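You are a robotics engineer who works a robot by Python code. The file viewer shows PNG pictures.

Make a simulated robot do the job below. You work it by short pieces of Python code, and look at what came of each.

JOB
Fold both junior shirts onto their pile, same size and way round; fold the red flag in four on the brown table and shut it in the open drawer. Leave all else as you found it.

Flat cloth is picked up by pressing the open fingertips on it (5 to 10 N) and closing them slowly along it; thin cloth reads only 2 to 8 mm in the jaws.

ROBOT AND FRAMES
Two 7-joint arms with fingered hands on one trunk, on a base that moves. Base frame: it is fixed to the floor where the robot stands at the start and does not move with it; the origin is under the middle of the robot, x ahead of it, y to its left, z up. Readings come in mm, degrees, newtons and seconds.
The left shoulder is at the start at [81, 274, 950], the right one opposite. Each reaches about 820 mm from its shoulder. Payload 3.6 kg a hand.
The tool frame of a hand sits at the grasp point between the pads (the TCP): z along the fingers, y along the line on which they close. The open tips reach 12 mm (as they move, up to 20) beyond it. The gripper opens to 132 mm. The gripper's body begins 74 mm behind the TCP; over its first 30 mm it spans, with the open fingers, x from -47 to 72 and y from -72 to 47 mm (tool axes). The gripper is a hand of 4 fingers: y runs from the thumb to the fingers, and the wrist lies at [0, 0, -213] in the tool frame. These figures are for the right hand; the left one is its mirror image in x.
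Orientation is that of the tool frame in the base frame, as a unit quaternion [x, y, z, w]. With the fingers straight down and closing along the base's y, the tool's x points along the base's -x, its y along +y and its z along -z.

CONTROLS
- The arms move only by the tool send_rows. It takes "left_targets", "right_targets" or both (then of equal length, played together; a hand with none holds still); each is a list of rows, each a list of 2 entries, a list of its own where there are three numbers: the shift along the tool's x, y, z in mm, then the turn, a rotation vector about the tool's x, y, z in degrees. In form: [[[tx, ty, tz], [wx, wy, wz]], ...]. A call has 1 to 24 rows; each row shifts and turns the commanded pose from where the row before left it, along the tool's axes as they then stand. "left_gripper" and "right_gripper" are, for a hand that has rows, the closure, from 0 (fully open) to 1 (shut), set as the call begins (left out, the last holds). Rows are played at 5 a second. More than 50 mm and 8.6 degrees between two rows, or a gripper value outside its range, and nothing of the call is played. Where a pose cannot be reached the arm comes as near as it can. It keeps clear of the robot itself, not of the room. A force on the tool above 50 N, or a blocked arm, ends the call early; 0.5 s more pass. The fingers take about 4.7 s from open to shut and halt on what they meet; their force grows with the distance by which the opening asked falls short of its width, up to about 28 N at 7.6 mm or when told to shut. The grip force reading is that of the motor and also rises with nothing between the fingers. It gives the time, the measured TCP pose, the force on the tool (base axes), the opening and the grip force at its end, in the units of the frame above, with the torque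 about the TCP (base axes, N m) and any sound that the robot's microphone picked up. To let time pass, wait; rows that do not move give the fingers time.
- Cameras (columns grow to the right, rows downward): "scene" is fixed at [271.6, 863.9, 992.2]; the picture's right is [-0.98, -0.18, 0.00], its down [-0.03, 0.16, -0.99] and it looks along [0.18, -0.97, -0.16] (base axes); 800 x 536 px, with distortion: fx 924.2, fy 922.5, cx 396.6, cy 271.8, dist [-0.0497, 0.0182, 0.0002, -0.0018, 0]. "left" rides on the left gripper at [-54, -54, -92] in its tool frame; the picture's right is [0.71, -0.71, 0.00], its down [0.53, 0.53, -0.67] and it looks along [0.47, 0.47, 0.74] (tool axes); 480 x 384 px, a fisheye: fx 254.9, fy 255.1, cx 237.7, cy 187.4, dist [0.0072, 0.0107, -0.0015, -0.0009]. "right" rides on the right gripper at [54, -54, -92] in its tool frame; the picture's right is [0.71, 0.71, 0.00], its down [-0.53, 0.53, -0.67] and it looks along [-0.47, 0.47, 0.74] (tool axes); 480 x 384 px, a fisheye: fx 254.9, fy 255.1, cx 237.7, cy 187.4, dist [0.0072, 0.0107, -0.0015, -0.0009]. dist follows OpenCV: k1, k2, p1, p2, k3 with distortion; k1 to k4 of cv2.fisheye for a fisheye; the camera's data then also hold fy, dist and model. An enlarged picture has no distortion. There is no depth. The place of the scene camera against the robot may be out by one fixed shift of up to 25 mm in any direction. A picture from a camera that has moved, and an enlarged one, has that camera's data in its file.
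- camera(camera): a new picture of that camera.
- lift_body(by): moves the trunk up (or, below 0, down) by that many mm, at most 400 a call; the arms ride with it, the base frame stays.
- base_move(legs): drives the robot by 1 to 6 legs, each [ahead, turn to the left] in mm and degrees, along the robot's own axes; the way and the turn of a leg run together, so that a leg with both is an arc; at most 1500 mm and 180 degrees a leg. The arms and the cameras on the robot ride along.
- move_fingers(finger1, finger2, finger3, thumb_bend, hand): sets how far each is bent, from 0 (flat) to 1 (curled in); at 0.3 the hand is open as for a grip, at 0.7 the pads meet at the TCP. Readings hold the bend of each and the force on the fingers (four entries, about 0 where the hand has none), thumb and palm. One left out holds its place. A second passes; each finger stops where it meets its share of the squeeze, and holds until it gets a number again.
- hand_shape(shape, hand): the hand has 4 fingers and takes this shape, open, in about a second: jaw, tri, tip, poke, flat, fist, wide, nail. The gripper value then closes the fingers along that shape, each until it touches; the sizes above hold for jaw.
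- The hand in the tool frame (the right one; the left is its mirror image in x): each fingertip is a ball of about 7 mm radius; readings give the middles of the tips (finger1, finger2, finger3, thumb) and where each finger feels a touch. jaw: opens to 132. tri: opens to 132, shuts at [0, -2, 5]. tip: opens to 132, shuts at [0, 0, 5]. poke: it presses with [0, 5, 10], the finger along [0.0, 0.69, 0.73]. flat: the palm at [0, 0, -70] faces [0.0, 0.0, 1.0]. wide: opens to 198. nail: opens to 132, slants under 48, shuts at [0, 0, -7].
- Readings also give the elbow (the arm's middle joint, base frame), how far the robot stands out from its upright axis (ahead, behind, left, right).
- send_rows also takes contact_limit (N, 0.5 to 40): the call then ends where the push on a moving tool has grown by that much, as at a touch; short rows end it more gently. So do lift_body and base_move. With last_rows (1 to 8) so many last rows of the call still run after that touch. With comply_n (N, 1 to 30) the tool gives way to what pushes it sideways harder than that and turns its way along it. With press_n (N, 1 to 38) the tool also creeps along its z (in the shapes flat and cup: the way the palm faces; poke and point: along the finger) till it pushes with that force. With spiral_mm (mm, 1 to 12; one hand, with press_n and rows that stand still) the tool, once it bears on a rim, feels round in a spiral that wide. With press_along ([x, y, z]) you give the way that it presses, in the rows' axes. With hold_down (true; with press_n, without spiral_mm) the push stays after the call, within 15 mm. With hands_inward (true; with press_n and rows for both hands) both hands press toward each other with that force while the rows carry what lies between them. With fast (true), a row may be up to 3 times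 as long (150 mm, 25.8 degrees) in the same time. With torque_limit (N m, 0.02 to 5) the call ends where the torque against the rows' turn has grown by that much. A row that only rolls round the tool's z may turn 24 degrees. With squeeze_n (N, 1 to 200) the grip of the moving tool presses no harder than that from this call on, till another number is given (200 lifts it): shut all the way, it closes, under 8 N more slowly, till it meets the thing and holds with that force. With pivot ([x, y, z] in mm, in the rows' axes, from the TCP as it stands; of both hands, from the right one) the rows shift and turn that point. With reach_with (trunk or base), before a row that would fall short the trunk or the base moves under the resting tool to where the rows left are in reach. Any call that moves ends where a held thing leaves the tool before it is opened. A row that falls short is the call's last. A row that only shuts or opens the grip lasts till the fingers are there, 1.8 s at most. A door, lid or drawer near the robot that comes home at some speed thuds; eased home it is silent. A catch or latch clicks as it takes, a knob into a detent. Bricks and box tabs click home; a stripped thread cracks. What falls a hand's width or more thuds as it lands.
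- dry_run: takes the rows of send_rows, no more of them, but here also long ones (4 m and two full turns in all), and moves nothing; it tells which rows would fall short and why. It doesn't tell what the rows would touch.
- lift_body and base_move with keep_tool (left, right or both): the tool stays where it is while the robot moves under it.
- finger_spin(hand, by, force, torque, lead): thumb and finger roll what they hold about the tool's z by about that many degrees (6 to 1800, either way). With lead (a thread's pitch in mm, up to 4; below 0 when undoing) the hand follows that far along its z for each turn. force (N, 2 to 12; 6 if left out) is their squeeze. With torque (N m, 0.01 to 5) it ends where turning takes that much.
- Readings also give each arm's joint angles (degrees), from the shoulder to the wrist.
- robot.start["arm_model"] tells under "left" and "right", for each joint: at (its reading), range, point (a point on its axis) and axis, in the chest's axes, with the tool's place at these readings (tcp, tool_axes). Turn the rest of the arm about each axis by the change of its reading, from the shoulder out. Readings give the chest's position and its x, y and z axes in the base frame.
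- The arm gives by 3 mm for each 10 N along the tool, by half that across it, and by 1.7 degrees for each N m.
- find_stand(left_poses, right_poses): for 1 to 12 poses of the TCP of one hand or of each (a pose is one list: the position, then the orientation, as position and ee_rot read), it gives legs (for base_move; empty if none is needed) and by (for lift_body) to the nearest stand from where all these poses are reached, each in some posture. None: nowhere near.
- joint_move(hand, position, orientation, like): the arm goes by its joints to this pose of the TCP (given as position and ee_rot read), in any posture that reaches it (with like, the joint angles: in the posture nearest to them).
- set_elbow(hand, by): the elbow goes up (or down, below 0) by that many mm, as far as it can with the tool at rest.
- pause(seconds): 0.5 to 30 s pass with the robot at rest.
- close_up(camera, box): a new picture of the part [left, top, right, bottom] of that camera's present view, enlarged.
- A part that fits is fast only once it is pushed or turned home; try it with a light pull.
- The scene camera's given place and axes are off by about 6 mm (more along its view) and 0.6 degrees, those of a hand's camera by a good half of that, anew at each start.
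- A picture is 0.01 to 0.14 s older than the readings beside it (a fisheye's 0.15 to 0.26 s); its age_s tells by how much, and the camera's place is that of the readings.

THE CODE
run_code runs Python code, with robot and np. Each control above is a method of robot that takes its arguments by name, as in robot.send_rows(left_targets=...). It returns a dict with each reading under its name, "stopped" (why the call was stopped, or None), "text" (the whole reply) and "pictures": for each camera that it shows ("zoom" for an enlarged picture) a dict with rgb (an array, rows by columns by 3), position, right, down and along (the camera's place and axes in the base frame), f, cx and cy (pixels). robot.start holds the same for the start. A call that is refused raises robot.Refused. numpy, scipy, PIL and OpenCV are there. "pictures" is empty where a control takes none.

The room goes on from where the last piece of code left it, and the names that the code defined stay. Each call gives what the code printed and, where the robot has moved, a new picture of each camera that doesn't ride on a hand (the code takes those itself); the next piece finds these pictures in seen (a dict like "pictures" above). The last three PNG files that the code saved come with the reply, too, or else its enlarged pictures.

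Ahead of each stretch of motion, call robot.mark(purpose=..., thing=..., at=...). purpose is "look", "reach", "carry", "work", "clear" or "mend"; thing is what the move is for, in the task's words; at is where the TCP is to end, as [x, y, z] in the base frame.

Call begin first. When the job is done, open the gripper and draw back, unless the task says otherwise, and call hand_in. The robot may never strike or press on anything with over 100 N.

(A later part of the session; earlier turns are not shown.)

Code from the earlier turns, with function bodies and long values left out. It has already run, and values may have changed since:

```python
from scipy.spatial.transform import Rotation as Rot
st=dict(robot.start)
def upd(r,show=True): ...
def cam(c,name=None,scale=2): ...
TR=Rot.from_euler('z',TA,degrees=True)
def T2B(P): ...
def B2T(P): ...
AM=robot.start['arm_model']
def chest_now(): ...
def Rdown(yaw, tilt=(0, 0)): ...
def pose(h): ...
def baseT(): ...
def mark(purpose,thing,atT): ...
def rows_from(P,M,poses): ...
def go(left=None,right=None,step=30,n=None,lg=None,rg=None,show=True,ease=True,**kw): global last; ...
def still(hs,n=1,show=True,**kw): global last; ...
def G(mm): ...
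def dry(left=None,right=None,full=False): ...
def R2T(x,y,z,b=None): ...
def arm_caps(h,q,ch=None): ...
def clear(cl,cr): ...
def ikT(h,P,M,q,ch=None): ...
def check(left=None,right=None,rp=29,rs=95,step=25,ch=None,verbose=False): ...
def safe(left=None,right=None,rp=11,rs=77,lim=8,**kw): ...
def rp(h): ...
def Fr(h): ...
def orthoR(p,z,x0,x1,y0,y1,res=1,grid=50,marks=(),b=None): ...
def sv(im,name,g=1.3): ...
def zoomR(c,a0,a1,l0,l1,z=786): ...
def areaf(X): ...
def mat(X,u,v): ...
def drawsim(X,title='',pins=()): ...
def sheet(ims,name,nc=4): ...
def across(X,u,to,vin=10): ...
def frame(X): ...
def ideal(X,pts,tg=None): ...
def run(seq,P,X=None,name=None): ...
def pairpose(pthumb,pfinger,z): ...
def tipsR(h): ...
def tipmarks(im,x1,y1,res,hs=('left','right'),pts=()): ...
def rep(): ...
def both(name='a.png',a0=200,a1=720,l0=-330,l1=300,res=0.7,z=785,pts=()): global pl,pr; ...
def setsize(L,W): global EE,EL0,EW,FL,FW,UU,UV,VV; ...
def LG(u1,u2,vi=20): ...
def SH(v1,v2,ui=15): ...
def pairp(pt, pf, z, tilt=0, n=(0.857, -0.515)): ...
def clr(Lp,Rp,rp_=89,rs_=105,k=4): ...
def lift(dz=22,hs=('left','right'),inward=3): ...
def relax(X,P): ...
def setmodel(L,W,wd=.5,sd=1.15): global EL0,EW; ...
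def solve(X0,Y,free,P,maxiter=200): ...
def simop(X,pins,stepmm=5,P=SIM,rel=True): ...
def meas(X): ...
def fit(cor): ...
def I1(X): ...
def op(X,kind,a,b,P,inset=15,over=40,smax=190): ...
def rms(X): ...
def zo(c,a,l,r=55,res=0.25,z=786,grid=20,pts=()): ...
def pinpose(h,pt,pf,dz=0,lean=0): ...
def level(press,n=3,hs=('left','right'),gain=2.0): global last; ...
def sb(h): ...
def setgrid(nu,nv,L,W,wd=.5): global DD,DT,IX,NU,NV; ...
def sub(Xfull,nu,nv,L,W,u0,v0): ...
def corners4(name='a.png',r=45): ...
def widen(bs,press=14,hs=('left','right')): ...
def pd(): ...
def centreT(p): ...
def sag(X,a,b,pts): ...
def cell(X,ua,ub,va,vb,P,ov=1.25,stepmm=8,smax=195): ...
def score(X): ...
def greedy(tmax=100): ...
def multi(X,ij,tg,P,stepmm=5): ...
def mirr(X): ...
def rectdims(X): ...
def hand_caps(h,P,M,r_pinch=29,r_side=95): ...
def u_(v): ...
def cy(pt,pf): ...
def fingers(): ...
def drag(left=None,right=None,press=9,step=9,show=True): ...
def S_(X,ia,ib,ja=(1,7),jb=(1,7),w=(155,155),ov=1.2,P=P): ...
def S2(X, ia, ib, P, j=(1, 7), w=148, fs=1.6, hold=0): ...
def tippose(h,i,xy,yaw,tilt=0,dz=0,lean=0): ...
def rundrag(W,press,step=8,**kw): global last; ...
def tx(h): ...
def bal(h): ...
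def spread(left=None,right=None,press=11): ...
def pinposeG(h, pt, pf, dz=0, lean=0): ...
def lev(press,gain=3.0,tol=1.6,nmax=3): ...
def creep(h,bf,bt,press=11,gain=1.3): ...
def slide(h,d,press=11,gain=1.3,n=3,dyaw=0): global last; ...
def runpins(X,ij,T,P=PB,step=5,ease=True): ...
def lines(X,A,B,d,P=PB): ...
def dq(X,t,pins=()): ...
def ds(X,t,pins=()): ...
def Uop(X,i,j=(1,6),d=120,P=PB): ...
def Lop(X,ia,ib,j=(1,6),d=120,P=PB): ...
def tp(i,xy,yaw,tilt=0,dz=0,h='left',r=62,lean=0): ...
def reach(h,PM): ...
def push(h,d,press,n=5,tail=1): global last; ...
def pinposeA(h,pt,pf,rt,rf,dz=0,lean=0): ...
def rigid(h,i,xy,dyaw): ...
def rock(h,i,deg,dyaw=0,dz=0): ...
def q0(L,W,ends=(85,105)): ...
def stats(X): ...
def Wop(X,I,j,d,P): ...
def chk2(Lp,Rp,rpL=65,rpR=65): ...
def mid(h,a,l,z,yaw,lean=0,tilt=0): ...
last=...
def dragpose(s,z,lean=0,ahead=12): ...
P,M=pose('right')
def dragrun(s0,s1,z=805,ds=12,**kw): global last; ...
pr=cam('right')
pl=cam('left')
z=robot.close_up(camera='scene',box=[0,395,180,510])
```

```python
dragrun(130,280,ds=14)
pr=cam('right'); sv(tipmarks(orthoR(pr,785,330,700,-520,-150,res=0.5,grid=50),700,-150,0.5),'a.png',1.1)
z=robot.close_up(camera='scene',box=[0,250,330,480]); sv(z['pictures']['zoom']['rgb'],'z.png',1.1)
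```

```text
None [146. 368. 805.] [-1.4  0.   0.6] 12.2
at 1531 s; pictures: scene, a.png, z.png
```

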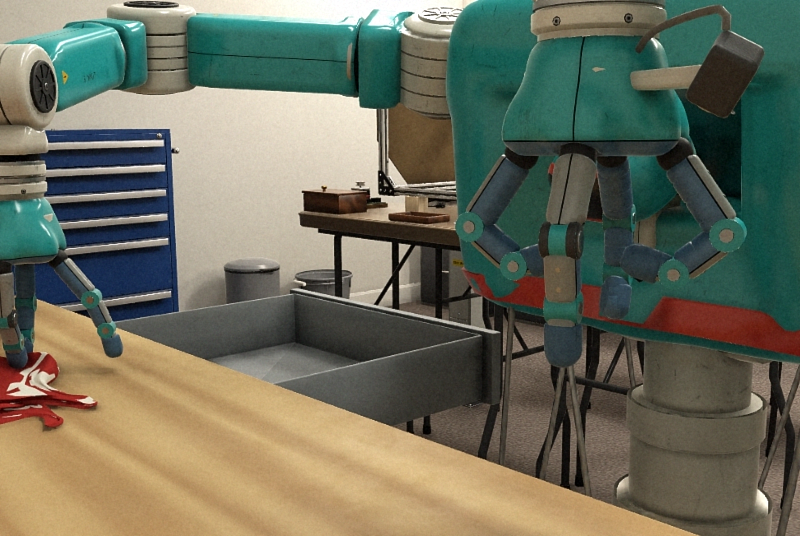

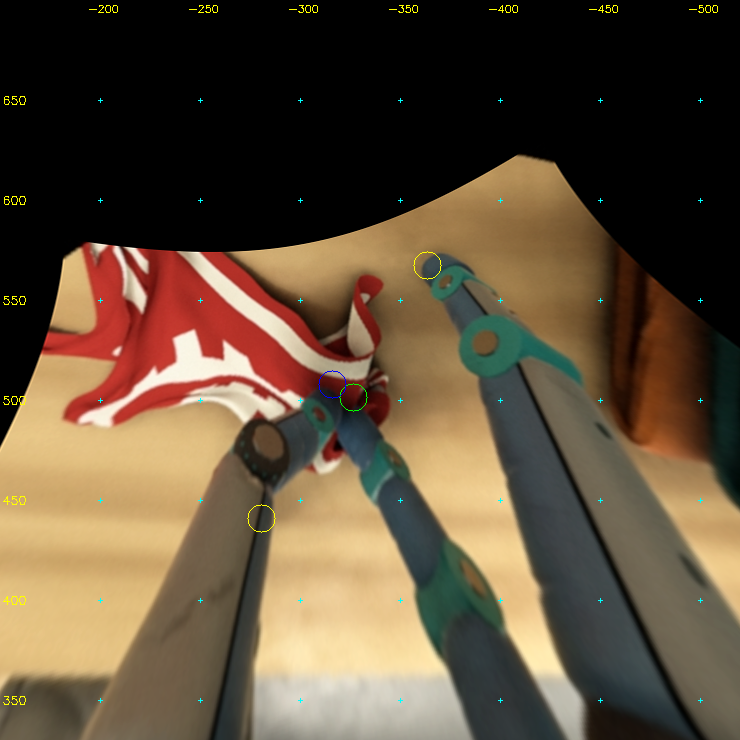

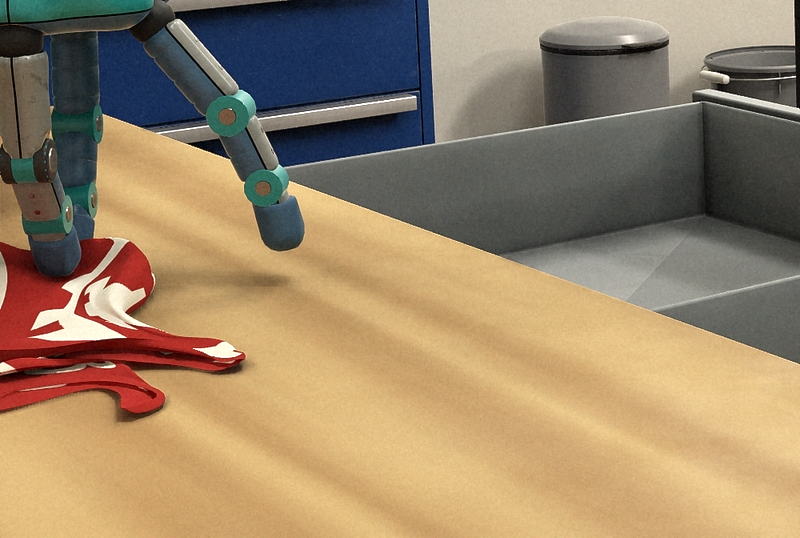

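```python
dragrun(280,400,ds=14)
pr=cam('right'); sv(pr['rgb'],'b.png',2)
sv(tipmarks(orthoR(pr,785,300,640,-520,-180,res=0.5,grid=50),640,-180,0.5),'a.png',1.1)
z=robot.close_up(camera='scene',box=[0,230,330,450]); sv(z['pictures']['zoom']['rgb'],'z.png',1.1)
```

```text
None [ 37. 319. 806.] [-1.3  0.   0.4] 11.9
at 1535 s; pictures: scene, b.png, a.png, z.png
```

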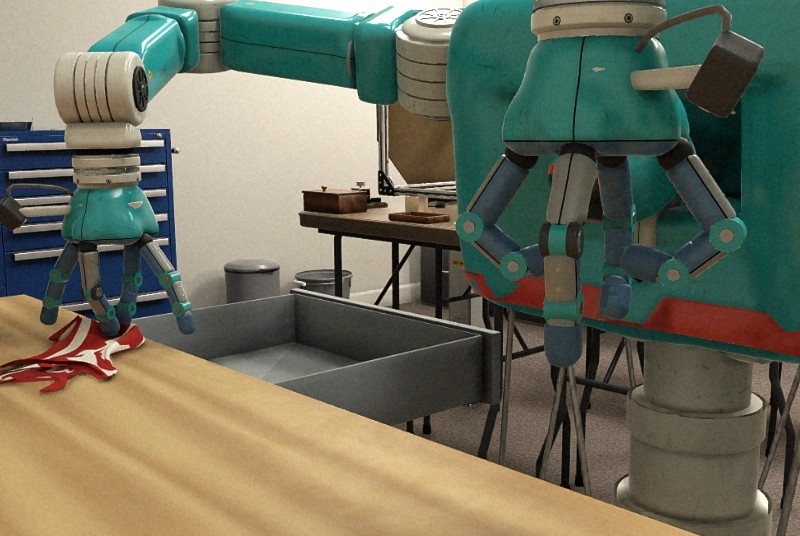

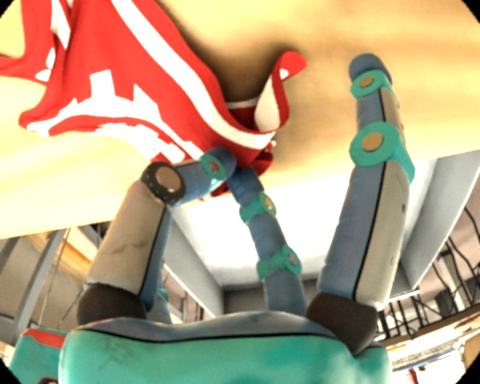

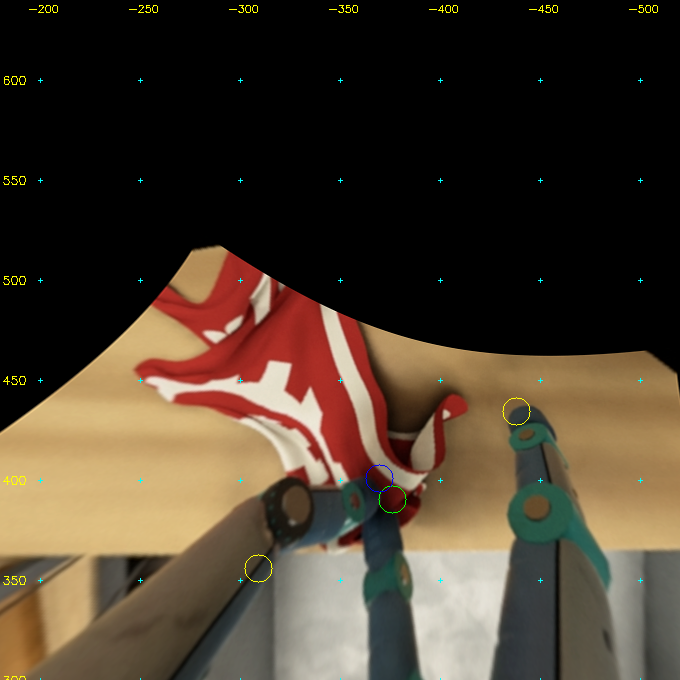

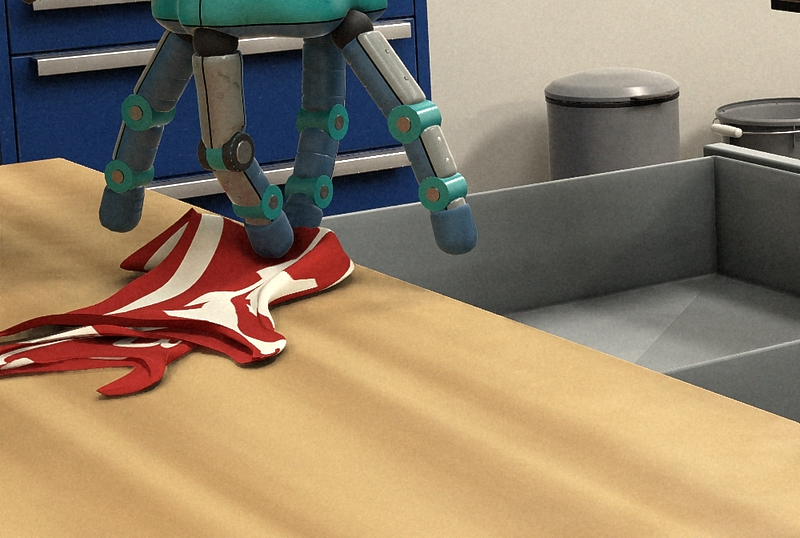

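```python
names=[k for k,v in globals().items() if callable(v) and getattr(v,'__module__',None)=='__main__']; print(names)
z=robot.close_up(camera='scene',box=[200,270,520,440]); pz=z['pictures']['zoom']; sv(pz['rgb'],'z.png',1.5); print(pz['rgb'].shape)
z=robot.close_up(camera='right',box=[130,140,480,340]); pq=z['pictures']['zoom']; sv(pq['rgb'],'z2.png',2.0); print(pq['rgb'].shape)
```

```text
[]
(538, 800, 3)
(480, 480, 3)
at 1536 s; pictures: z.png, z2.png
```

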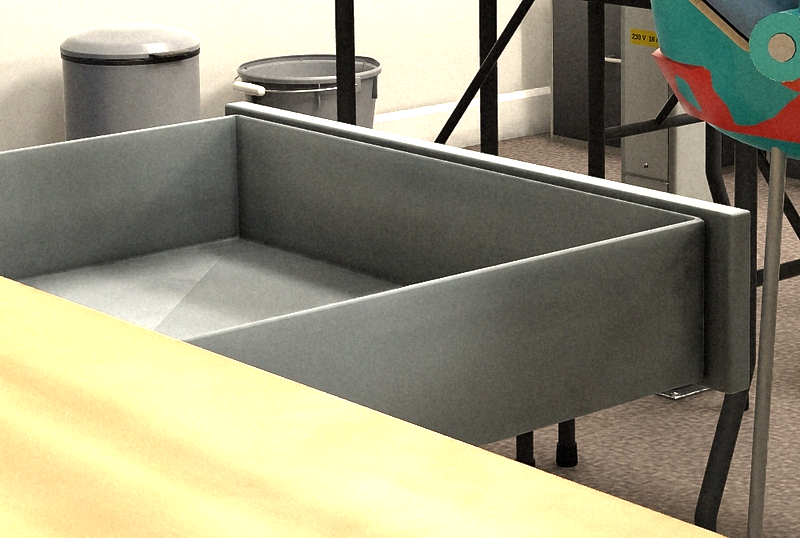

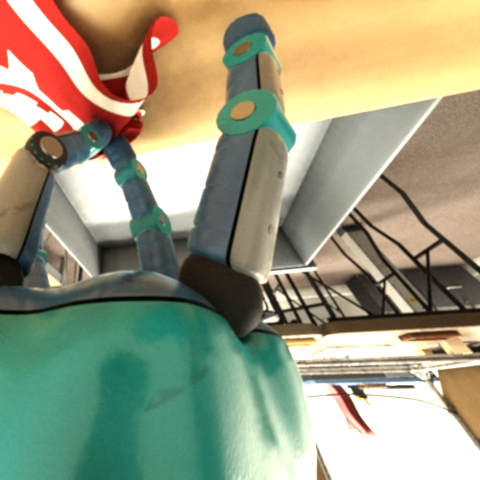

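```python
def rayT(p,u,v):
    d=np.array(p['along'])+np.array(p['right'])*(u-p['cx'])/p['f']+np.array(p['down'])*(v-p['cy'])/p['f']
    o=B2T(np.array(p['position'])); d=TR.as_matrix().T@d; return o,d/np.linalg.norm(d)
def tri2(r1,r2):
    A=np.array([r1[1],-r2[1]]).T; t=np.linalg.lstsq(A,r2[0]-r1[0],rcond=None)[0]; a=r1[0]+t[0]*r1[1]; b=r2[0]+t[1]*r2[1]; return ((a+b)/2).round(1),round(np.linalg.norm(a-b),1)
print(rayT(pz,400,269)[0])
print('rim corner',tri2(rayT(pz,237,115),rayT(pq,305,265)))
print('floor corner',tri2(rayT(pz,241,237),rayT(pq,280,227)))
def atz(r,z): return (r[0]+r[1]*(z-r[0][2])/r[1][2]).round(1)
for z_ in (745,750,757): print(z_,[atz(rayT(pq,*uv),z_) for uv in((440,98),(305,265),(101,274),(48,172))],[atz(rayT(pz,*uv),z_) for uv in((237,115),(703,220),(187,341))])
for z_ in (660,670,680): print(z_,[atz(rayT(pq,*uv),z_) for uv in((331,120),(280,227),(98,243),(55,175))])
```

```text
[ 417.57 1116.57  992.2 ]
rim corner (array([-315.9,   98.1,  759.2]), np.float64(0.7))
floor corner (array([-316.8,   99.3,  691.6]), np.float64(1.8))
745 [array([-29.6,  78.6, 745. ]), array([-358.5,   77.8,  745. ]), array([-304.2,  431.1,  745. ]), array([-28.2, 404. , 745. ])] [array([-361.8,   34.5,  745. ]), array([-365.2,  400.4,  745. ]), array([-69.1, 405.7, 745. ])]
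750 [array([-25. ,  85.9, 750. ]), array([-343. ,   85.2,  750. ]), array([-290.5,  426.8,  750. ]), array([-23.6, 400.6, 750. ])] [array([-346. ,   56.4,  750. ]), array([-349.4,  414.9,  750. ]), array([-59.2, 420.1, 750. ])]
757 [array([-18.5,  96.1, 757. ]), array([-321.4,   95.4,  757. ]), array([-271.4,  420.8,  757. ]), array([-17.1, 395.9, 757. ])] [array([-323.9,   87.1,  757. ]), array([-327.2,  435.1,  757. ]), array([-45.4, 440.3, 757. ])]
660 [array([-110.7,   68.4,  660. ]), array([-385.1,   67.5,  660. ]), array([-353.4,  456.1,  660. ]), array([-115.8,  453.9,  660. ])]
670 [array([-101.3,   78.2,  670. ]), array([-364.2,   77.3,  670. ]), array([-333.7,  449.5,  670. ]), array([-106.2,  447.5,  670. ])]
680 [array([-91.9,  88. , 680. ]), array([-343.2,   87.2,  680. ]), array([-314.1,  443. ,  680. ]), array([-96.5, 441. , 680. ])]
at 1536 s; pictures: none, as the robot has not moved
```

```python
def chest_turn(deg,dz=0):
    cp,cR=chest_now(); c=T2B(R2T(55,0,0)); Rz=Rot.from_euler('z',deg,degrees=True).as_matrix(); return (c+Rz@(cp-c)+[0,0,dz],Rz@cR)
def tpose(x,y,z,yaw,lean=0): return (np.array([x,y,z],float),Rdown(yaw)@Rot.from_euler('x',lean,degrees=True).as_matrix())
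LAY=[tpose(37,319,806,-151),tpose(-5,296,806,-153),tpose(-45,280,800,-157),tpose(-85,269,775,-162),tpose(-125,263,742,-168),tpose(-165,261,720,-173),tpose(-215,260,714,-177)]
def pushpose(x,y=262,z=735,tilt=45,yaw=-90): return (np.array([x,y,z],float),Rdown(yaw,(tilt,0)))
for deg in (-35,-45,-55):
    ch=chest_turn(deg); q=np.array(st['right_joint angles']); out=[]
    for P,M in LAY:
        q,e,ea=ikT('right',P,M,q,ch); out.append(round(e,1))
    print(deg,'lay',out,q.round())
    for tilt in (30,60):
        q2=q.copy(); out=[]
        for P,M in [(np.array([-300,262,830.]),Rdown(-130,(tilt/2,0)))]+[pushpose(x,tilt=tilt) for x in (-400,-300,-200,-100,-30)]:
            q2,e,ea=ikT('right',P,M,q2,ch); out.append((round(e,1),int(q2[3])))
        print('   push',tilt,out,q2.round())
print(AM['right']['range'])
```

```text
-35 lay [np.float64(0.1), np.float64(0.0), np.float64(0.0), np.float64(0.0), np.float64(0.0), np.float64(0.0), np.float64(0.0)] [  72.   75.  -88.  122. -102.   67.   27.]
   push 30 [(np.float64(1.3), 142), (np.float64(0.2), 142), (np.float64(0.1), 138), (np.float64(0.2), 128), (np.float64(44.4), 119), (np.float64(89.7), 116)] [ -65.  146.   42.  117.   16.   -9. -171.]
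   push 60 [(np.float64(10.7), 142), (np.float64(0.1), 129), (np.float64(0.1), 134), (np.float64(0.1), 132), (np.float64(0.0), 123), (np.float64(0.0), 113)] [  65.   67.  -92.  114.  -15.  -27. -171.]
-45 lay [np.float64(0.2), np.float64(0.0), np.float64(0.0), np.float64(0.0), np.float64(0.0), np.float64(0.0), np.float64(0.0)] [ 77.  61. -87. 111. -99.  70.  19.]
   push 30 [(np.float64(0.1), 137), (np.float64(0.1), 139), (np.float64(0.0), 135), (np.float64(0.0), 125), (np.float64(0.0), 109), (np.float64(0.0), 95)] [  79.   48.  -85.   95. -110.   45.  -64.]
   push 60 [(np.float64(0.1), 141), (np.float64(0.1), 127), (np.float64(0.1), 129), (np.float64(0.1), 124), (np.float64(0.0), 113), (np.float64(0.0), 102)] [  86.   51. -114.  103.  -31.  -25. -142.]
-55 lay [np.float64(1.0), np.float64(0.1), np.float64(0.0), np.float64(0.0), np.float64(0.0), np.float64(0.0), np.float64(0.0)] [ 81.  48. -87.  99. -97.  72.  10.]
   push 30 [(np.float64(0.0), 126), (np.float64(0.1), 131), (np.float64(0.0), 126), (np.float64(0.0), 114), (np.float64(0.0), 97), (np.float64(0.0), 81)] [  80.   34.  -82.   81. -103.   47.  -78.]
   push 60 [(np.float64(0.1), 131), (np.float64(0.1), 122), (np.float64(0.1), 122), (np.float64(0.0), 115), (np.float64(0.0), 103), (np.float64(0.0), 90)] [  59.   39.  -70.   91. -132.   20.  -70.]
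[[-66.0, 170.0], [-23.0, 147.0], [-147.0, 147.0], [2.0, 144.0], [-164.0, 164.0], [-115.0, 115.0], [-172.0, 172.0]]
at 1536 s; pictures: none, as the robot has not moved
```

```python
mark('carry','red flag',[-215,260,714])
last=upd(robot.base_move(legs=[[0,-47]],keep_tool='right'))
hb=baseT()[2]; Rh=Rot.from_euler('z',hb,degrees=True).as_matrix(); print(baseT())
pl=cam('left'); pr=cam('right'); sv(np.hstack([pl['rgb'],pr['rgb']]),'b.png',1.7)
```

```text
t=1543.6 stop=None baseT=[-319.   726.4  -48.1] chestz=1031.7
 left: T=[ 55.5 508.7 895.3] z_ax=[-0. -0. -1.] y_ax=[-0.92  0.4   0.  ] F=[-0.2  1.   0.7] open=51.6 ff=0.0 q=[90, 50, -64, 113, -83, 96, 106]
 right: T=[ 33.  312.8 805.2] z_ax=[-0.01 -0.   -1.  ] y_ax=[-0.87 -0.5   0.01] F=[-0.8  0.6  0.4] open=0.0 ff=12.3 q=[95, 18, -80, 60, -87, 85, -18]
  >> stops so far: 2, the hardest at 73 N
[-318.97  726.4   -48.1 ]
at 1544 s; pictures: scene, b.png
```

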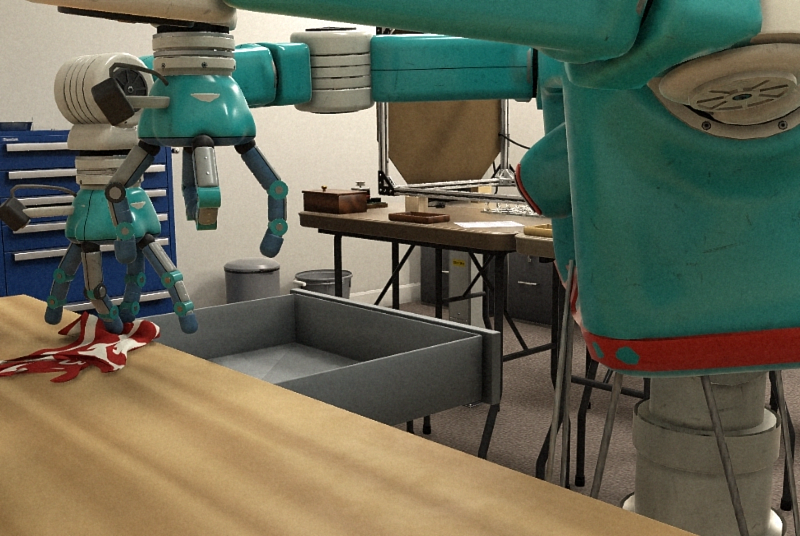

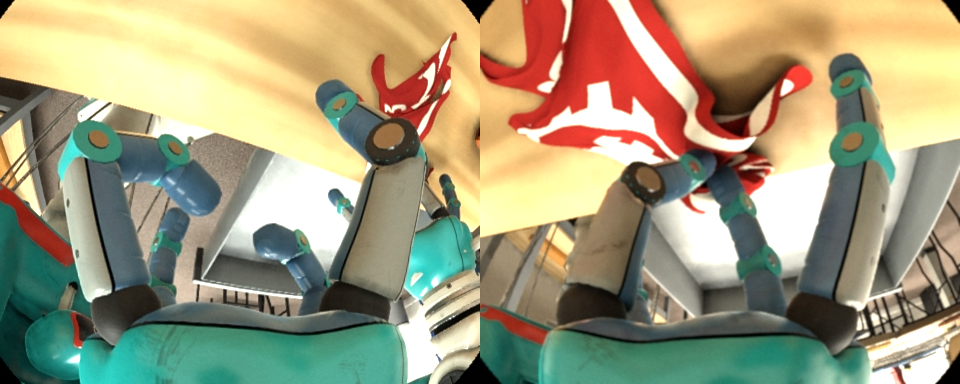

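```python
W=[tpose(-5,294,806,-153),tpose(-45,279,801,-157),tpose(-85,268,778,-162),tpose(-125,262,746,-168),tpose(-165,260,724,-173),tpose(-205,259,717,-176)]
c=check(right=W,step=25,rp={'left':60,'right':7},rs={'left':-1,'right':77}); r=dry(right=W)
if c>15 and r['text'].startswith('every'):
    go(right=W,step=13,ease=False)
    pl=cam('left'); pr=cam('right'); sv(np.hstack([pl['rgb'],pr['rgb']]),'b.png',1.7)
    z=robot.close_up(camera='left',box=[180,110,400,310]); sv(z['pictures']['zoom']['rgb'],'z.png',1.8)
```

```text
n 11 hands (89.6, 'sideA', 'palm', 0) arms (109.7, 'palm', 'fore', 0) ik err 0.0 q end {'left': [90, 50, -64, 113, -83, 96, 106], 'right': [77, 59, -85, 112, -100, 72, 18]}
[7 rows] every row is in reach
t=1552.2 stop=None baseT=[-319.   726.4  -48.1] chestz=1031.7
 left: T=[ 55.8 508.5 895.2] z_ax=[ 0. -0. -1.] y_ax=[-0.92  0.4  -0.  ] F=[-0.2  1.1  0.9] open=51.6 ff=0.2 q=[90, 50, -64, 112, -83, 96, 106]
 right: T=[-205.2  259.8  716.8] z_ax=[ 0.  0. -1.] y_ax=[-1.   -0.07 -0.  ] F=[-0.8  0.6  0.2] open=0.0 ff=12.1 q=[76, 59, -84, 112, -100, 72, 18]
  >> stops so far: 2, the hardest at 73 N
at 1553 s; pictures: scene, b.png, z.png
```

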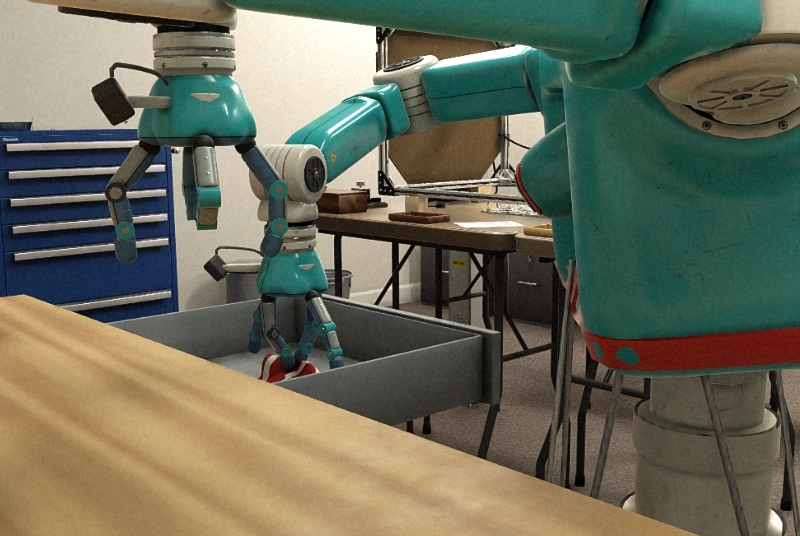

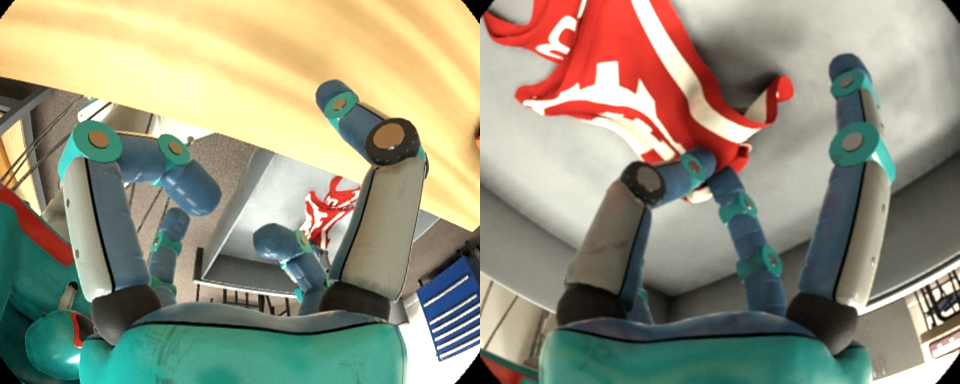

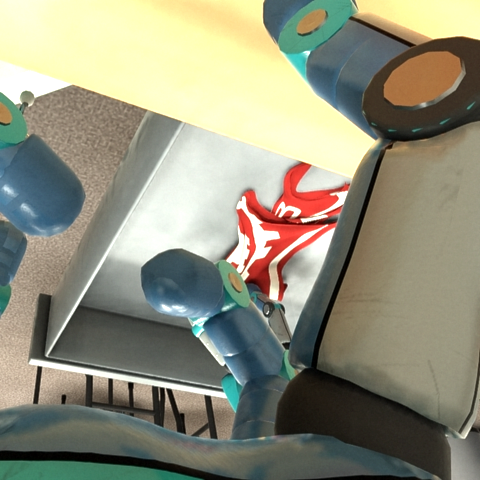

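```python
baseTrue=baseT
def baseT(): return np.zeros(3)
Rh=np.eye(3)
print(rp('right'),tipsR('right'))
ZF=692
both('a.png',-290,20,130,420,res=0.45,z=ZF)
p=zoomR('left',-240,0,180,400,z=ZF); sv(tipmarks(orthoR(p,ZF,-260,10,160,420,res=0.35,grid=20),10,420,0.35),'b.png',1.2)
```

```text
[-205.2  259.8  716.8] [[-200.1  184.6  712. ]
 [-210.7  259.5  709.1]
 [-210.7  335.2  713. ]
 [-198.4  260.4  710.2]]
at 1556 s; pictures: a.png, b.png
```

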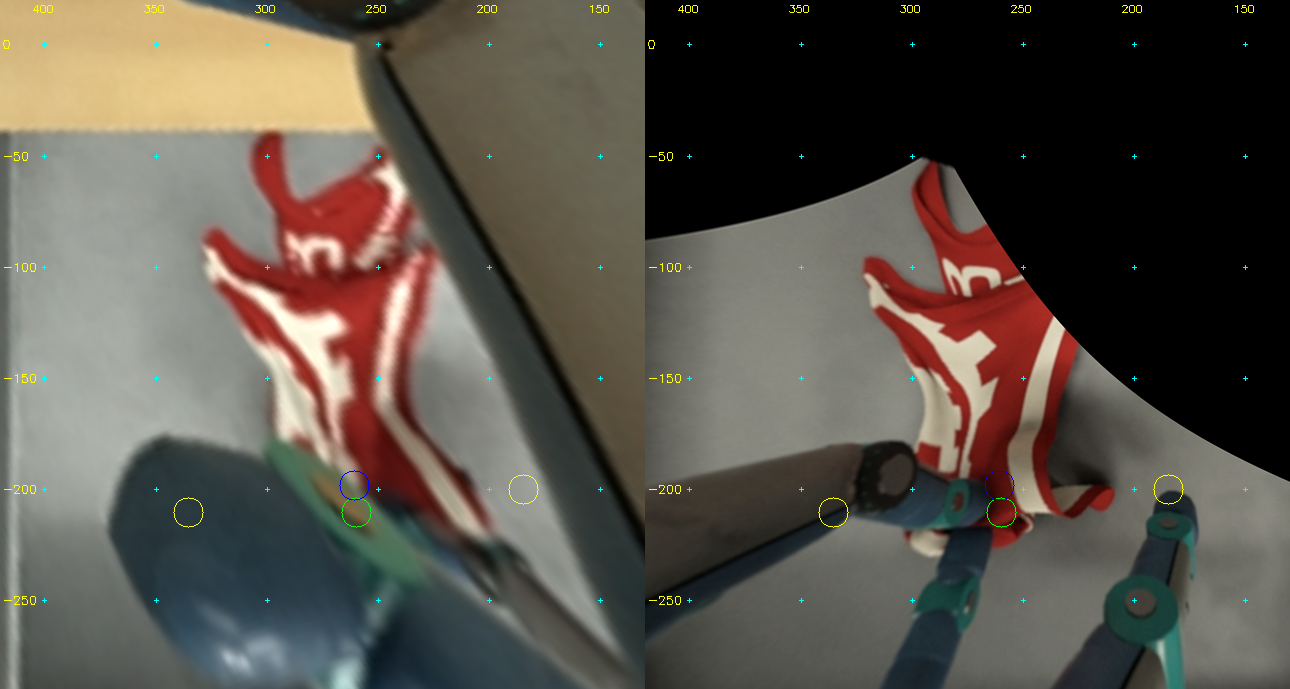

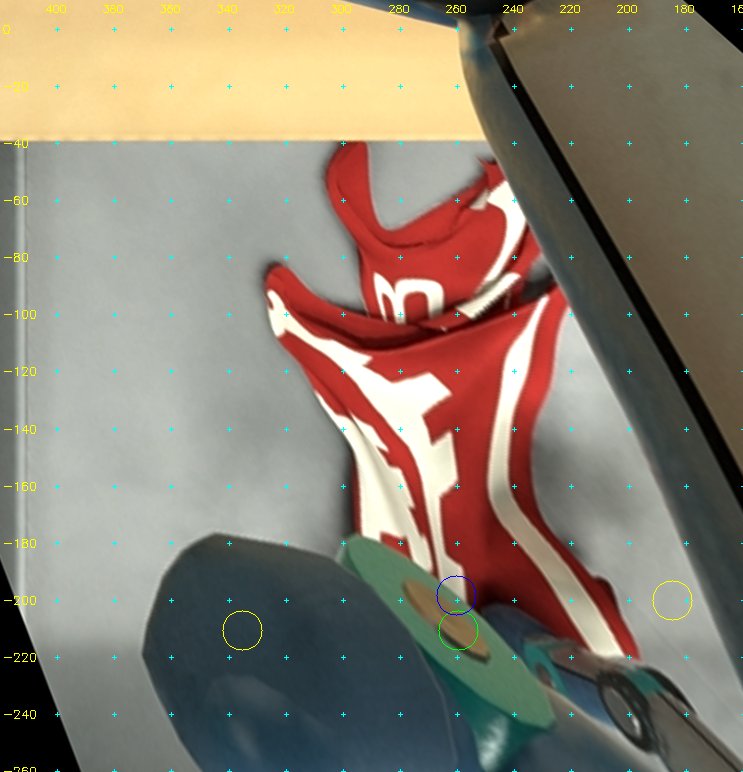

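```python
mark('carry','red flag',[-190,260,711])
go(right=[tpose(-232,258,714,-178)],step=10,show=False); print(last['stopped'],Fr('right'))
go(right=[tpose(-205,258,713,-178)],step=7,show=False); print(last['stopped'],Fr('right'))
both('a.png',-290,20,130,420,res=0.45,z=ZF)
p=zoomR('left',-240,0,180,400,z=ZF); sv(tipmarks(orthoR(p,ZF,-260,10,160,420,res=0.35,grid=20),10,420,0.35),'b.png',1.2)
```

```text
None [-1.   0.5  0.5]
None [-1.1  0.4  0.3]
at 1559 s; pictures: scene, a.png, b.png
```

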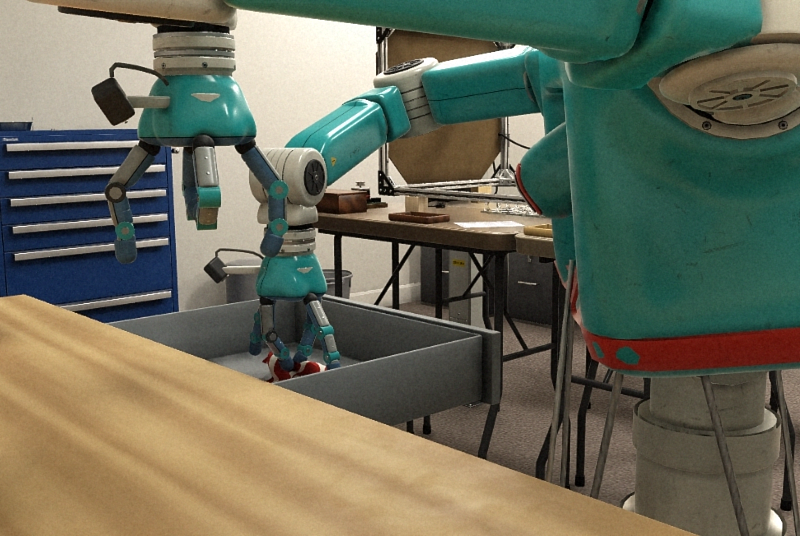

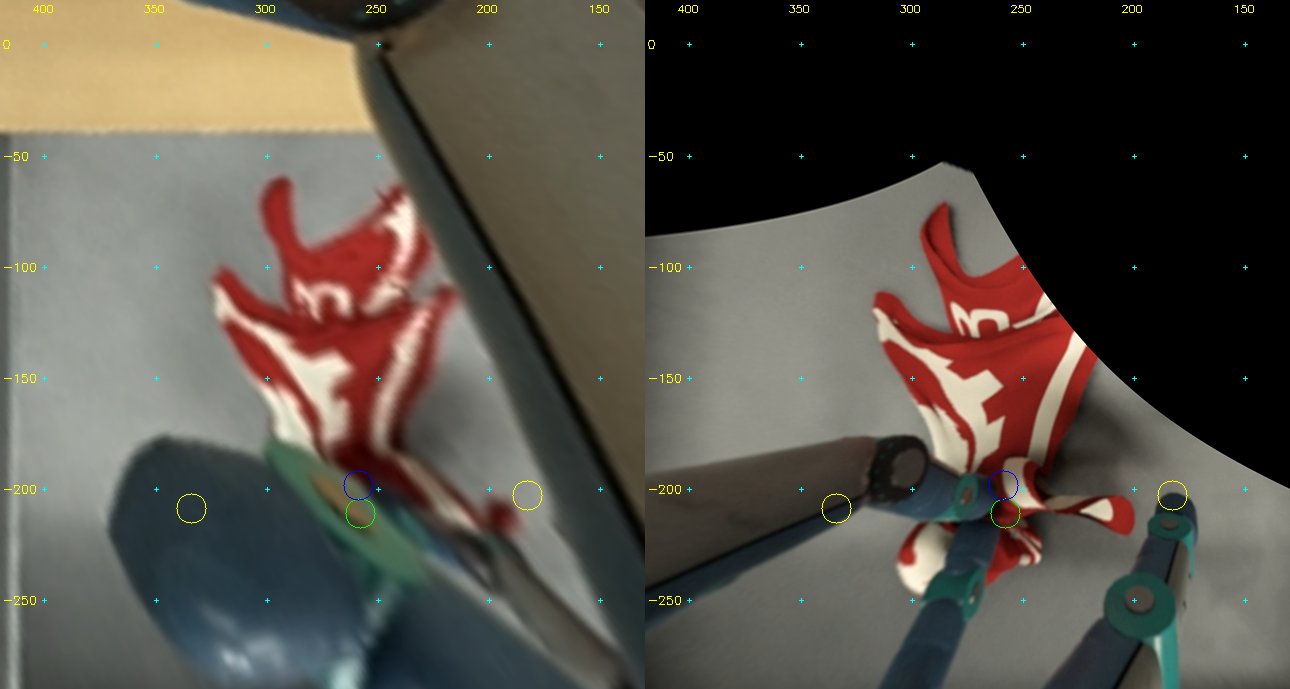

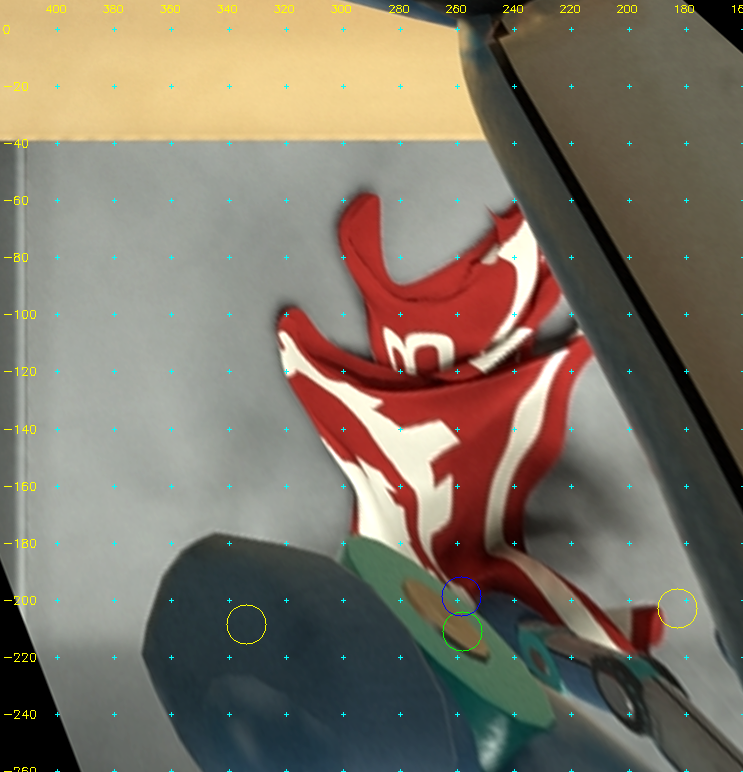

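```python
mark('clear','red flag',[-205,258,790])
still(['right'],4,show=False,right_gripper=G(24),squeeze_n=200); print(last['stopped'],st['right_opening'])
for k in range(3):
    if pose('right')[0][2]>770: break
    go(right=[tpose(-205,258,785,-178)],step=12,show=False); print(last['stopped'])
both('a.png',-290,20,130,420,res=0.45,z=ZF)
z=robot.close_up(camera='scene',box=[200,280,400,410]); sv(z['pictures']['zoom']['rgb'],'z.png',1.2)
```

```text
None 24.9
None
at 1562 s; pictures: scene, a.png, z.png
```

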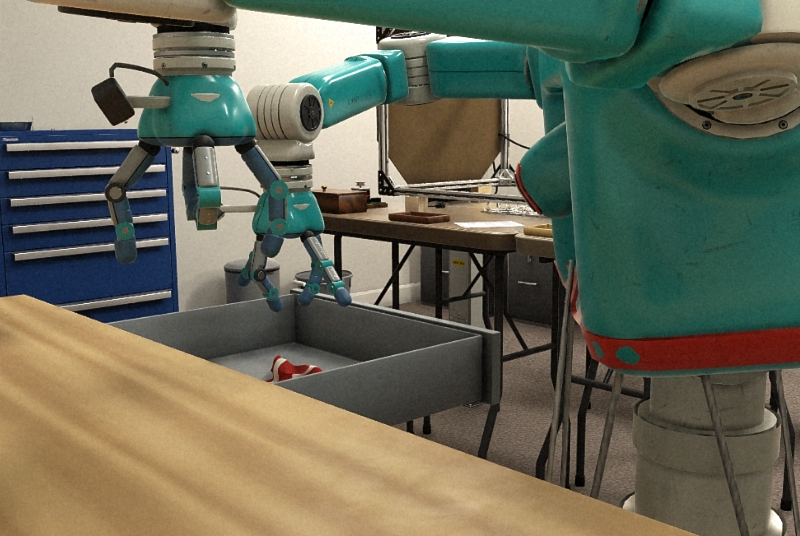

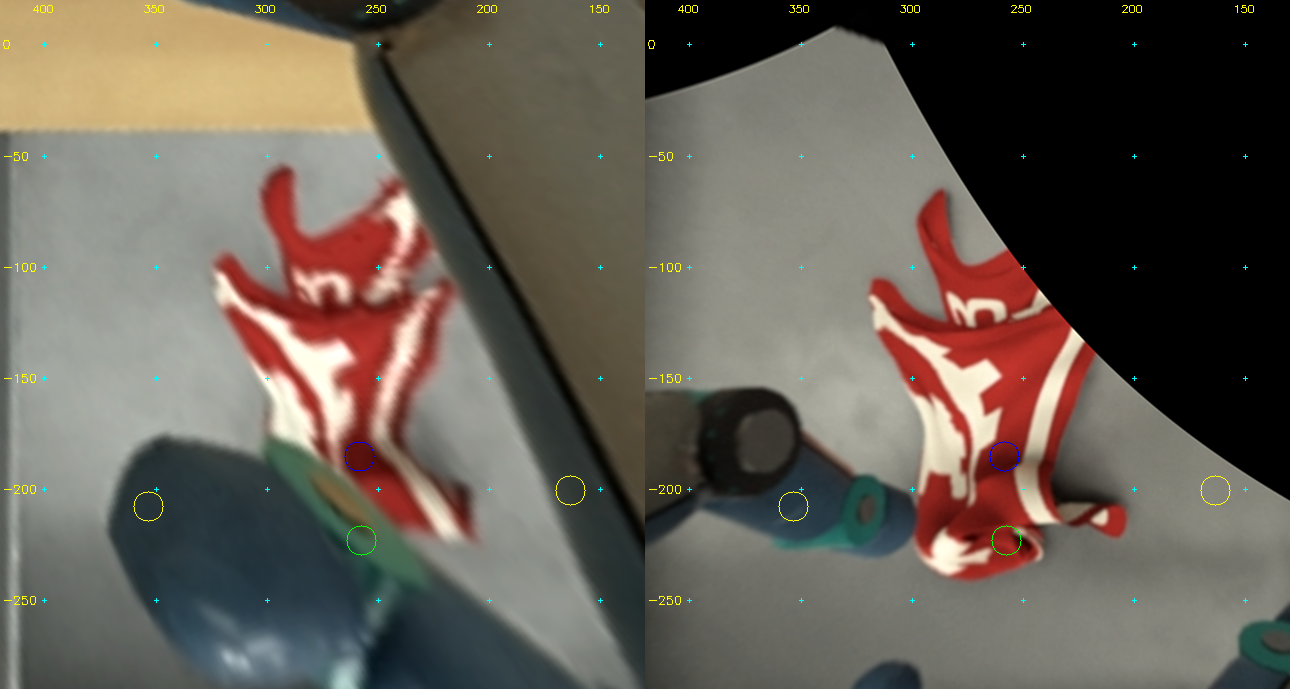

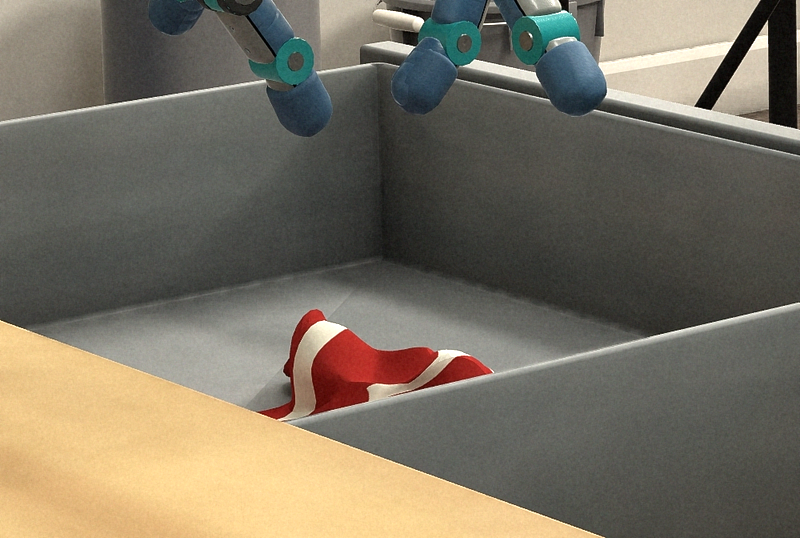

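```python
A=zo('right',-205,258,r=70,res=0.18,z=700); sv(A,'a.png',1.3)
A=zo('right',-110,275,r=70,res=0.18,z=695); sv(A,'b.png',1.2)
```

```text
at 1562 s; pictures: a.png, b.png
```

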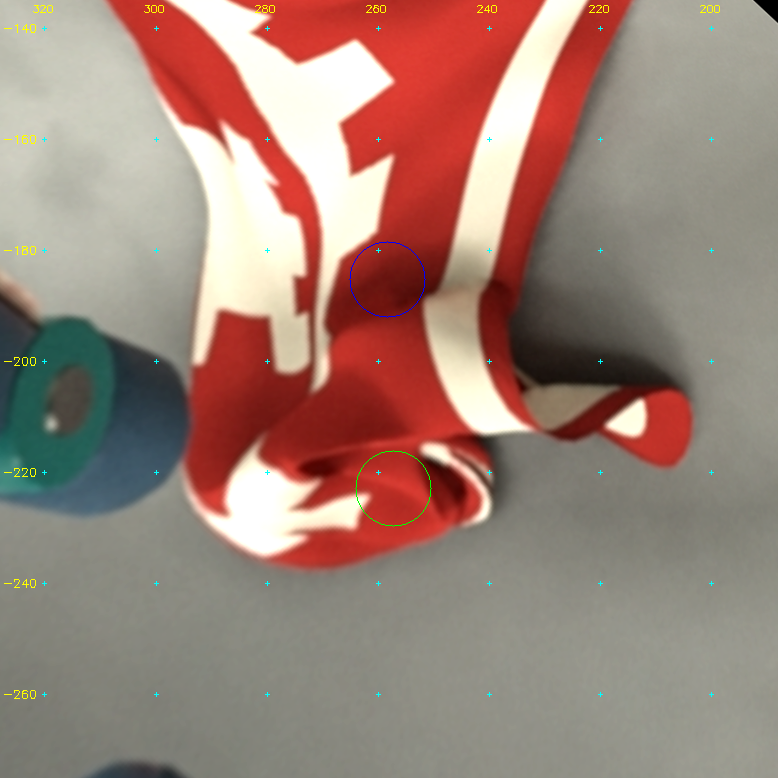

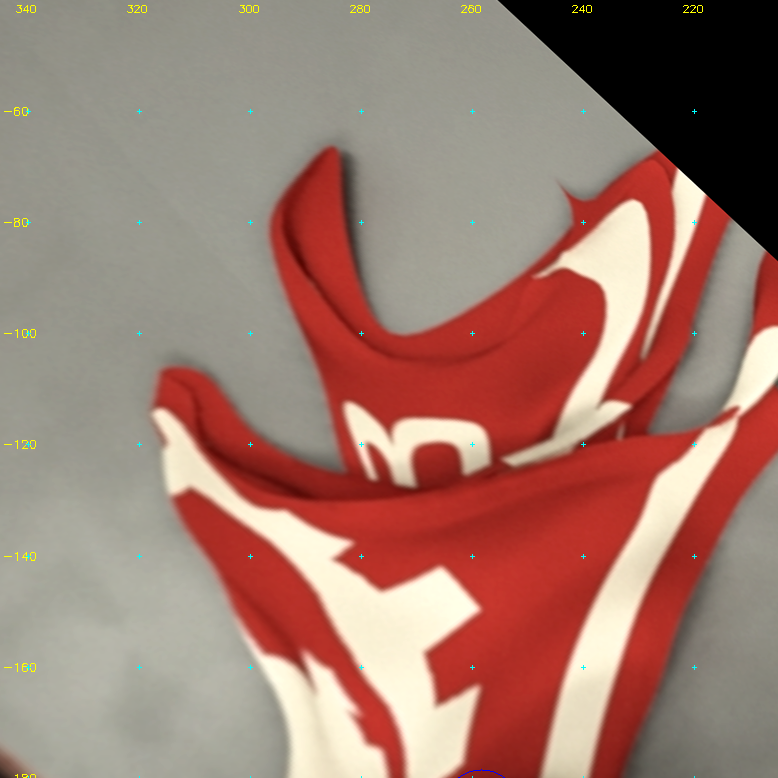

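```python
def chest_turn(deg,dz=0):
    cp,cR=chest_now(); b=baseTrue(); c=T2B(R2T(30,0,0,b)); Rz=Rot.from_euler('z',deg,degrees=True).as_matrix(); return (c+Rz@(cp-c)+[0,0,dz],Rz@cR)
TZ={'left':695.0,'right':696.8}
def symp(h,pt,pf,dz=0,lean=0): return pinposeG(h,pt,pf,dz,lean)
LA=symp('left',(-123,218),(-122,308),lean=10); LB=symp('left',(-78,210),(-78,300),lean=10)
print(LA[1][:,2])
RA=symp('right',(-212,210),(-222,255),lean=0); RB=symp('right',(-235,200),(-250,310),lean=0)
for deg in (-15,-22,-30):
    ch=chest_turn(deg); ql=np.array([90,30,-70,70,-85,80,50.]); qr=np.array([80,50,-85,100,-100,72,100.]); o=[]
    for Lp in (LA,LB):
        ql,e,_=ikT('left',Lp[0],Lp[1],ql,ch); o.append((round(e,1),ql.round().astype(int).tolist()))
    for Rp in (RA,RB):
        qr,e,_=ikT('right',Rp[0],Rp[1],qr,ch); o.append((round(e,1),qr.round().astype(int).tolist()))
    print(deg,o)
    al=arm_caps('left',ql,ch); ar=arm_caps('right',qr,ch); print('  left arm',[np.round(x) for x in (al[0][1],al[0][2],al[1][2])],'clear',clear(al,ar))
```

```text
[-0.17  0.   -0.98]
-15 [(np.float64(0.0), [83, 11, -78, 56, -91, 73, 32]), (np.float64(0.0), [82, 14, -77, 53, -89, 74, 26]), (np.float64(0.0), [81, 40, -85, 89, -97, 73, 81]), (np.float64(0.0), [79, 44, -86, 99, -99, 73, 91])]
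  left arm [array([ -37.,  802., 1046.]), array([ 68., 517., 971.]), array([-40., 255., 910.])] clear (np.float64(114.5), 'fore', 'fore')
-22 [(np.float64(0.0), [80, 22, -78, 69, -92, 72, 41]), (np.float64(0.0), [79, 26, -77, 67, -91, 72, 35]), (np.float64(0.0), [83, 30, -85, 79, -96, 74, 74]), (np.float64(0.0), [81, 35, -85, 90, -98, 74, 84])]
  left arm [array([ -27.,  770., 1045.]), array([107., 496., 972.]), array([-40., 255., 910.])] clear (np.float64(114.5), 'fore', 'fore')
-30 [(np.float64(0.0), [76, 34, -78, 82, -94, 71, 49]), (np.float64(0.0), [75, 39, -77, 81, -92, 71, 44]), (np.float64(0.1), [85, 18, -84, 66, -95, 76, 65]), (np.float64(0.0), [84, 24, -85, 78, -97, 75, 76])]
  left arm [array([ -20.,  732., 1044.]), array([140., 471., 977.]), array([-40., 255., 910.])] clear (np.float64(114.5), 'fore', 'fore')
at 1562 s; pictures: none, as the robot has not moved
```

```python
mark('mend','red flag',[-123,263,745])
Rw=tpose(-205,262,812,112); Lw=(pose('left')[0]+[0,0,-25],Rdown(115))
r=safe(left=[Lw],right=[Rw],lim=15,rp={'left':60,'right':20},rs={'left':-1,'right':96},show=False)
if r is not None and not r['stopped']:
    upd(robot.hand_shape(shape='poke',hand='right'),False)
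    upd(robot.move_fingers(finger2=0.58,thumb_bend=0.58,hand='right'),False)
    upd(robot.move_fingers(finger2=0.47,thumb_bend=0.47,hand='left'),False)
    print(st['right_fingertips'],st['left_fingertips'])
    last=upd(robot.base_move(legs=[[0,-20]])); print(baseTrue())
    both('a.png',-290,20,130,420,res=0.45,z=ZF)
```

```text
n 12 hands (214.0, 'sideA', 'sideB', 8) arms (257.6, 'sideA', 'fore', 3) ik err 0.0 q end {'left': [86, 49, -65, 113, -86, 94, 65], 'right': [85, 64, -79, 117, -89, 80, 90]}
[10 rows] every row is in reach
[[19.2, -0.3, -27.0], [-0.6, 27.3, 5.6], [-19.2, -0.1, -27.2], [-0.9, -25.3, 2.7]] [[-20.5, 0.6, -26.7], [-0.2, 44.4, 6.6], [19.0, 0.8, -26.1], [0.4, -44.6, 4.4]]
t=1571.1 stop=None baseT=[0. 0. 0.] chestz=1034.2
 left: T=[-23.5 397.4 869.7] z_ax=[ 0.  0. -1.] y_ax=[-0.09  1.    0.  ] F=[0.  0.8 0.8] open=43.8 ff=0.2 q=[86, 49, -65, 113, -87, 95, 65]
 right: T=[-351.8  254.   811.7] z_ax=[-0.  0. -1.] y_ax=[-0.04  1.    0.  ] F=[-1.   1.1  0.4] open=28.7 ff=0.0 q=[84, 64, -78, 116, -89, 80, 90]
  >> stops so far: 2, the hardest at 73 N
[-297.8   726.86  -68.1 ]
at 1571 s; pictures: scene, a.png
```

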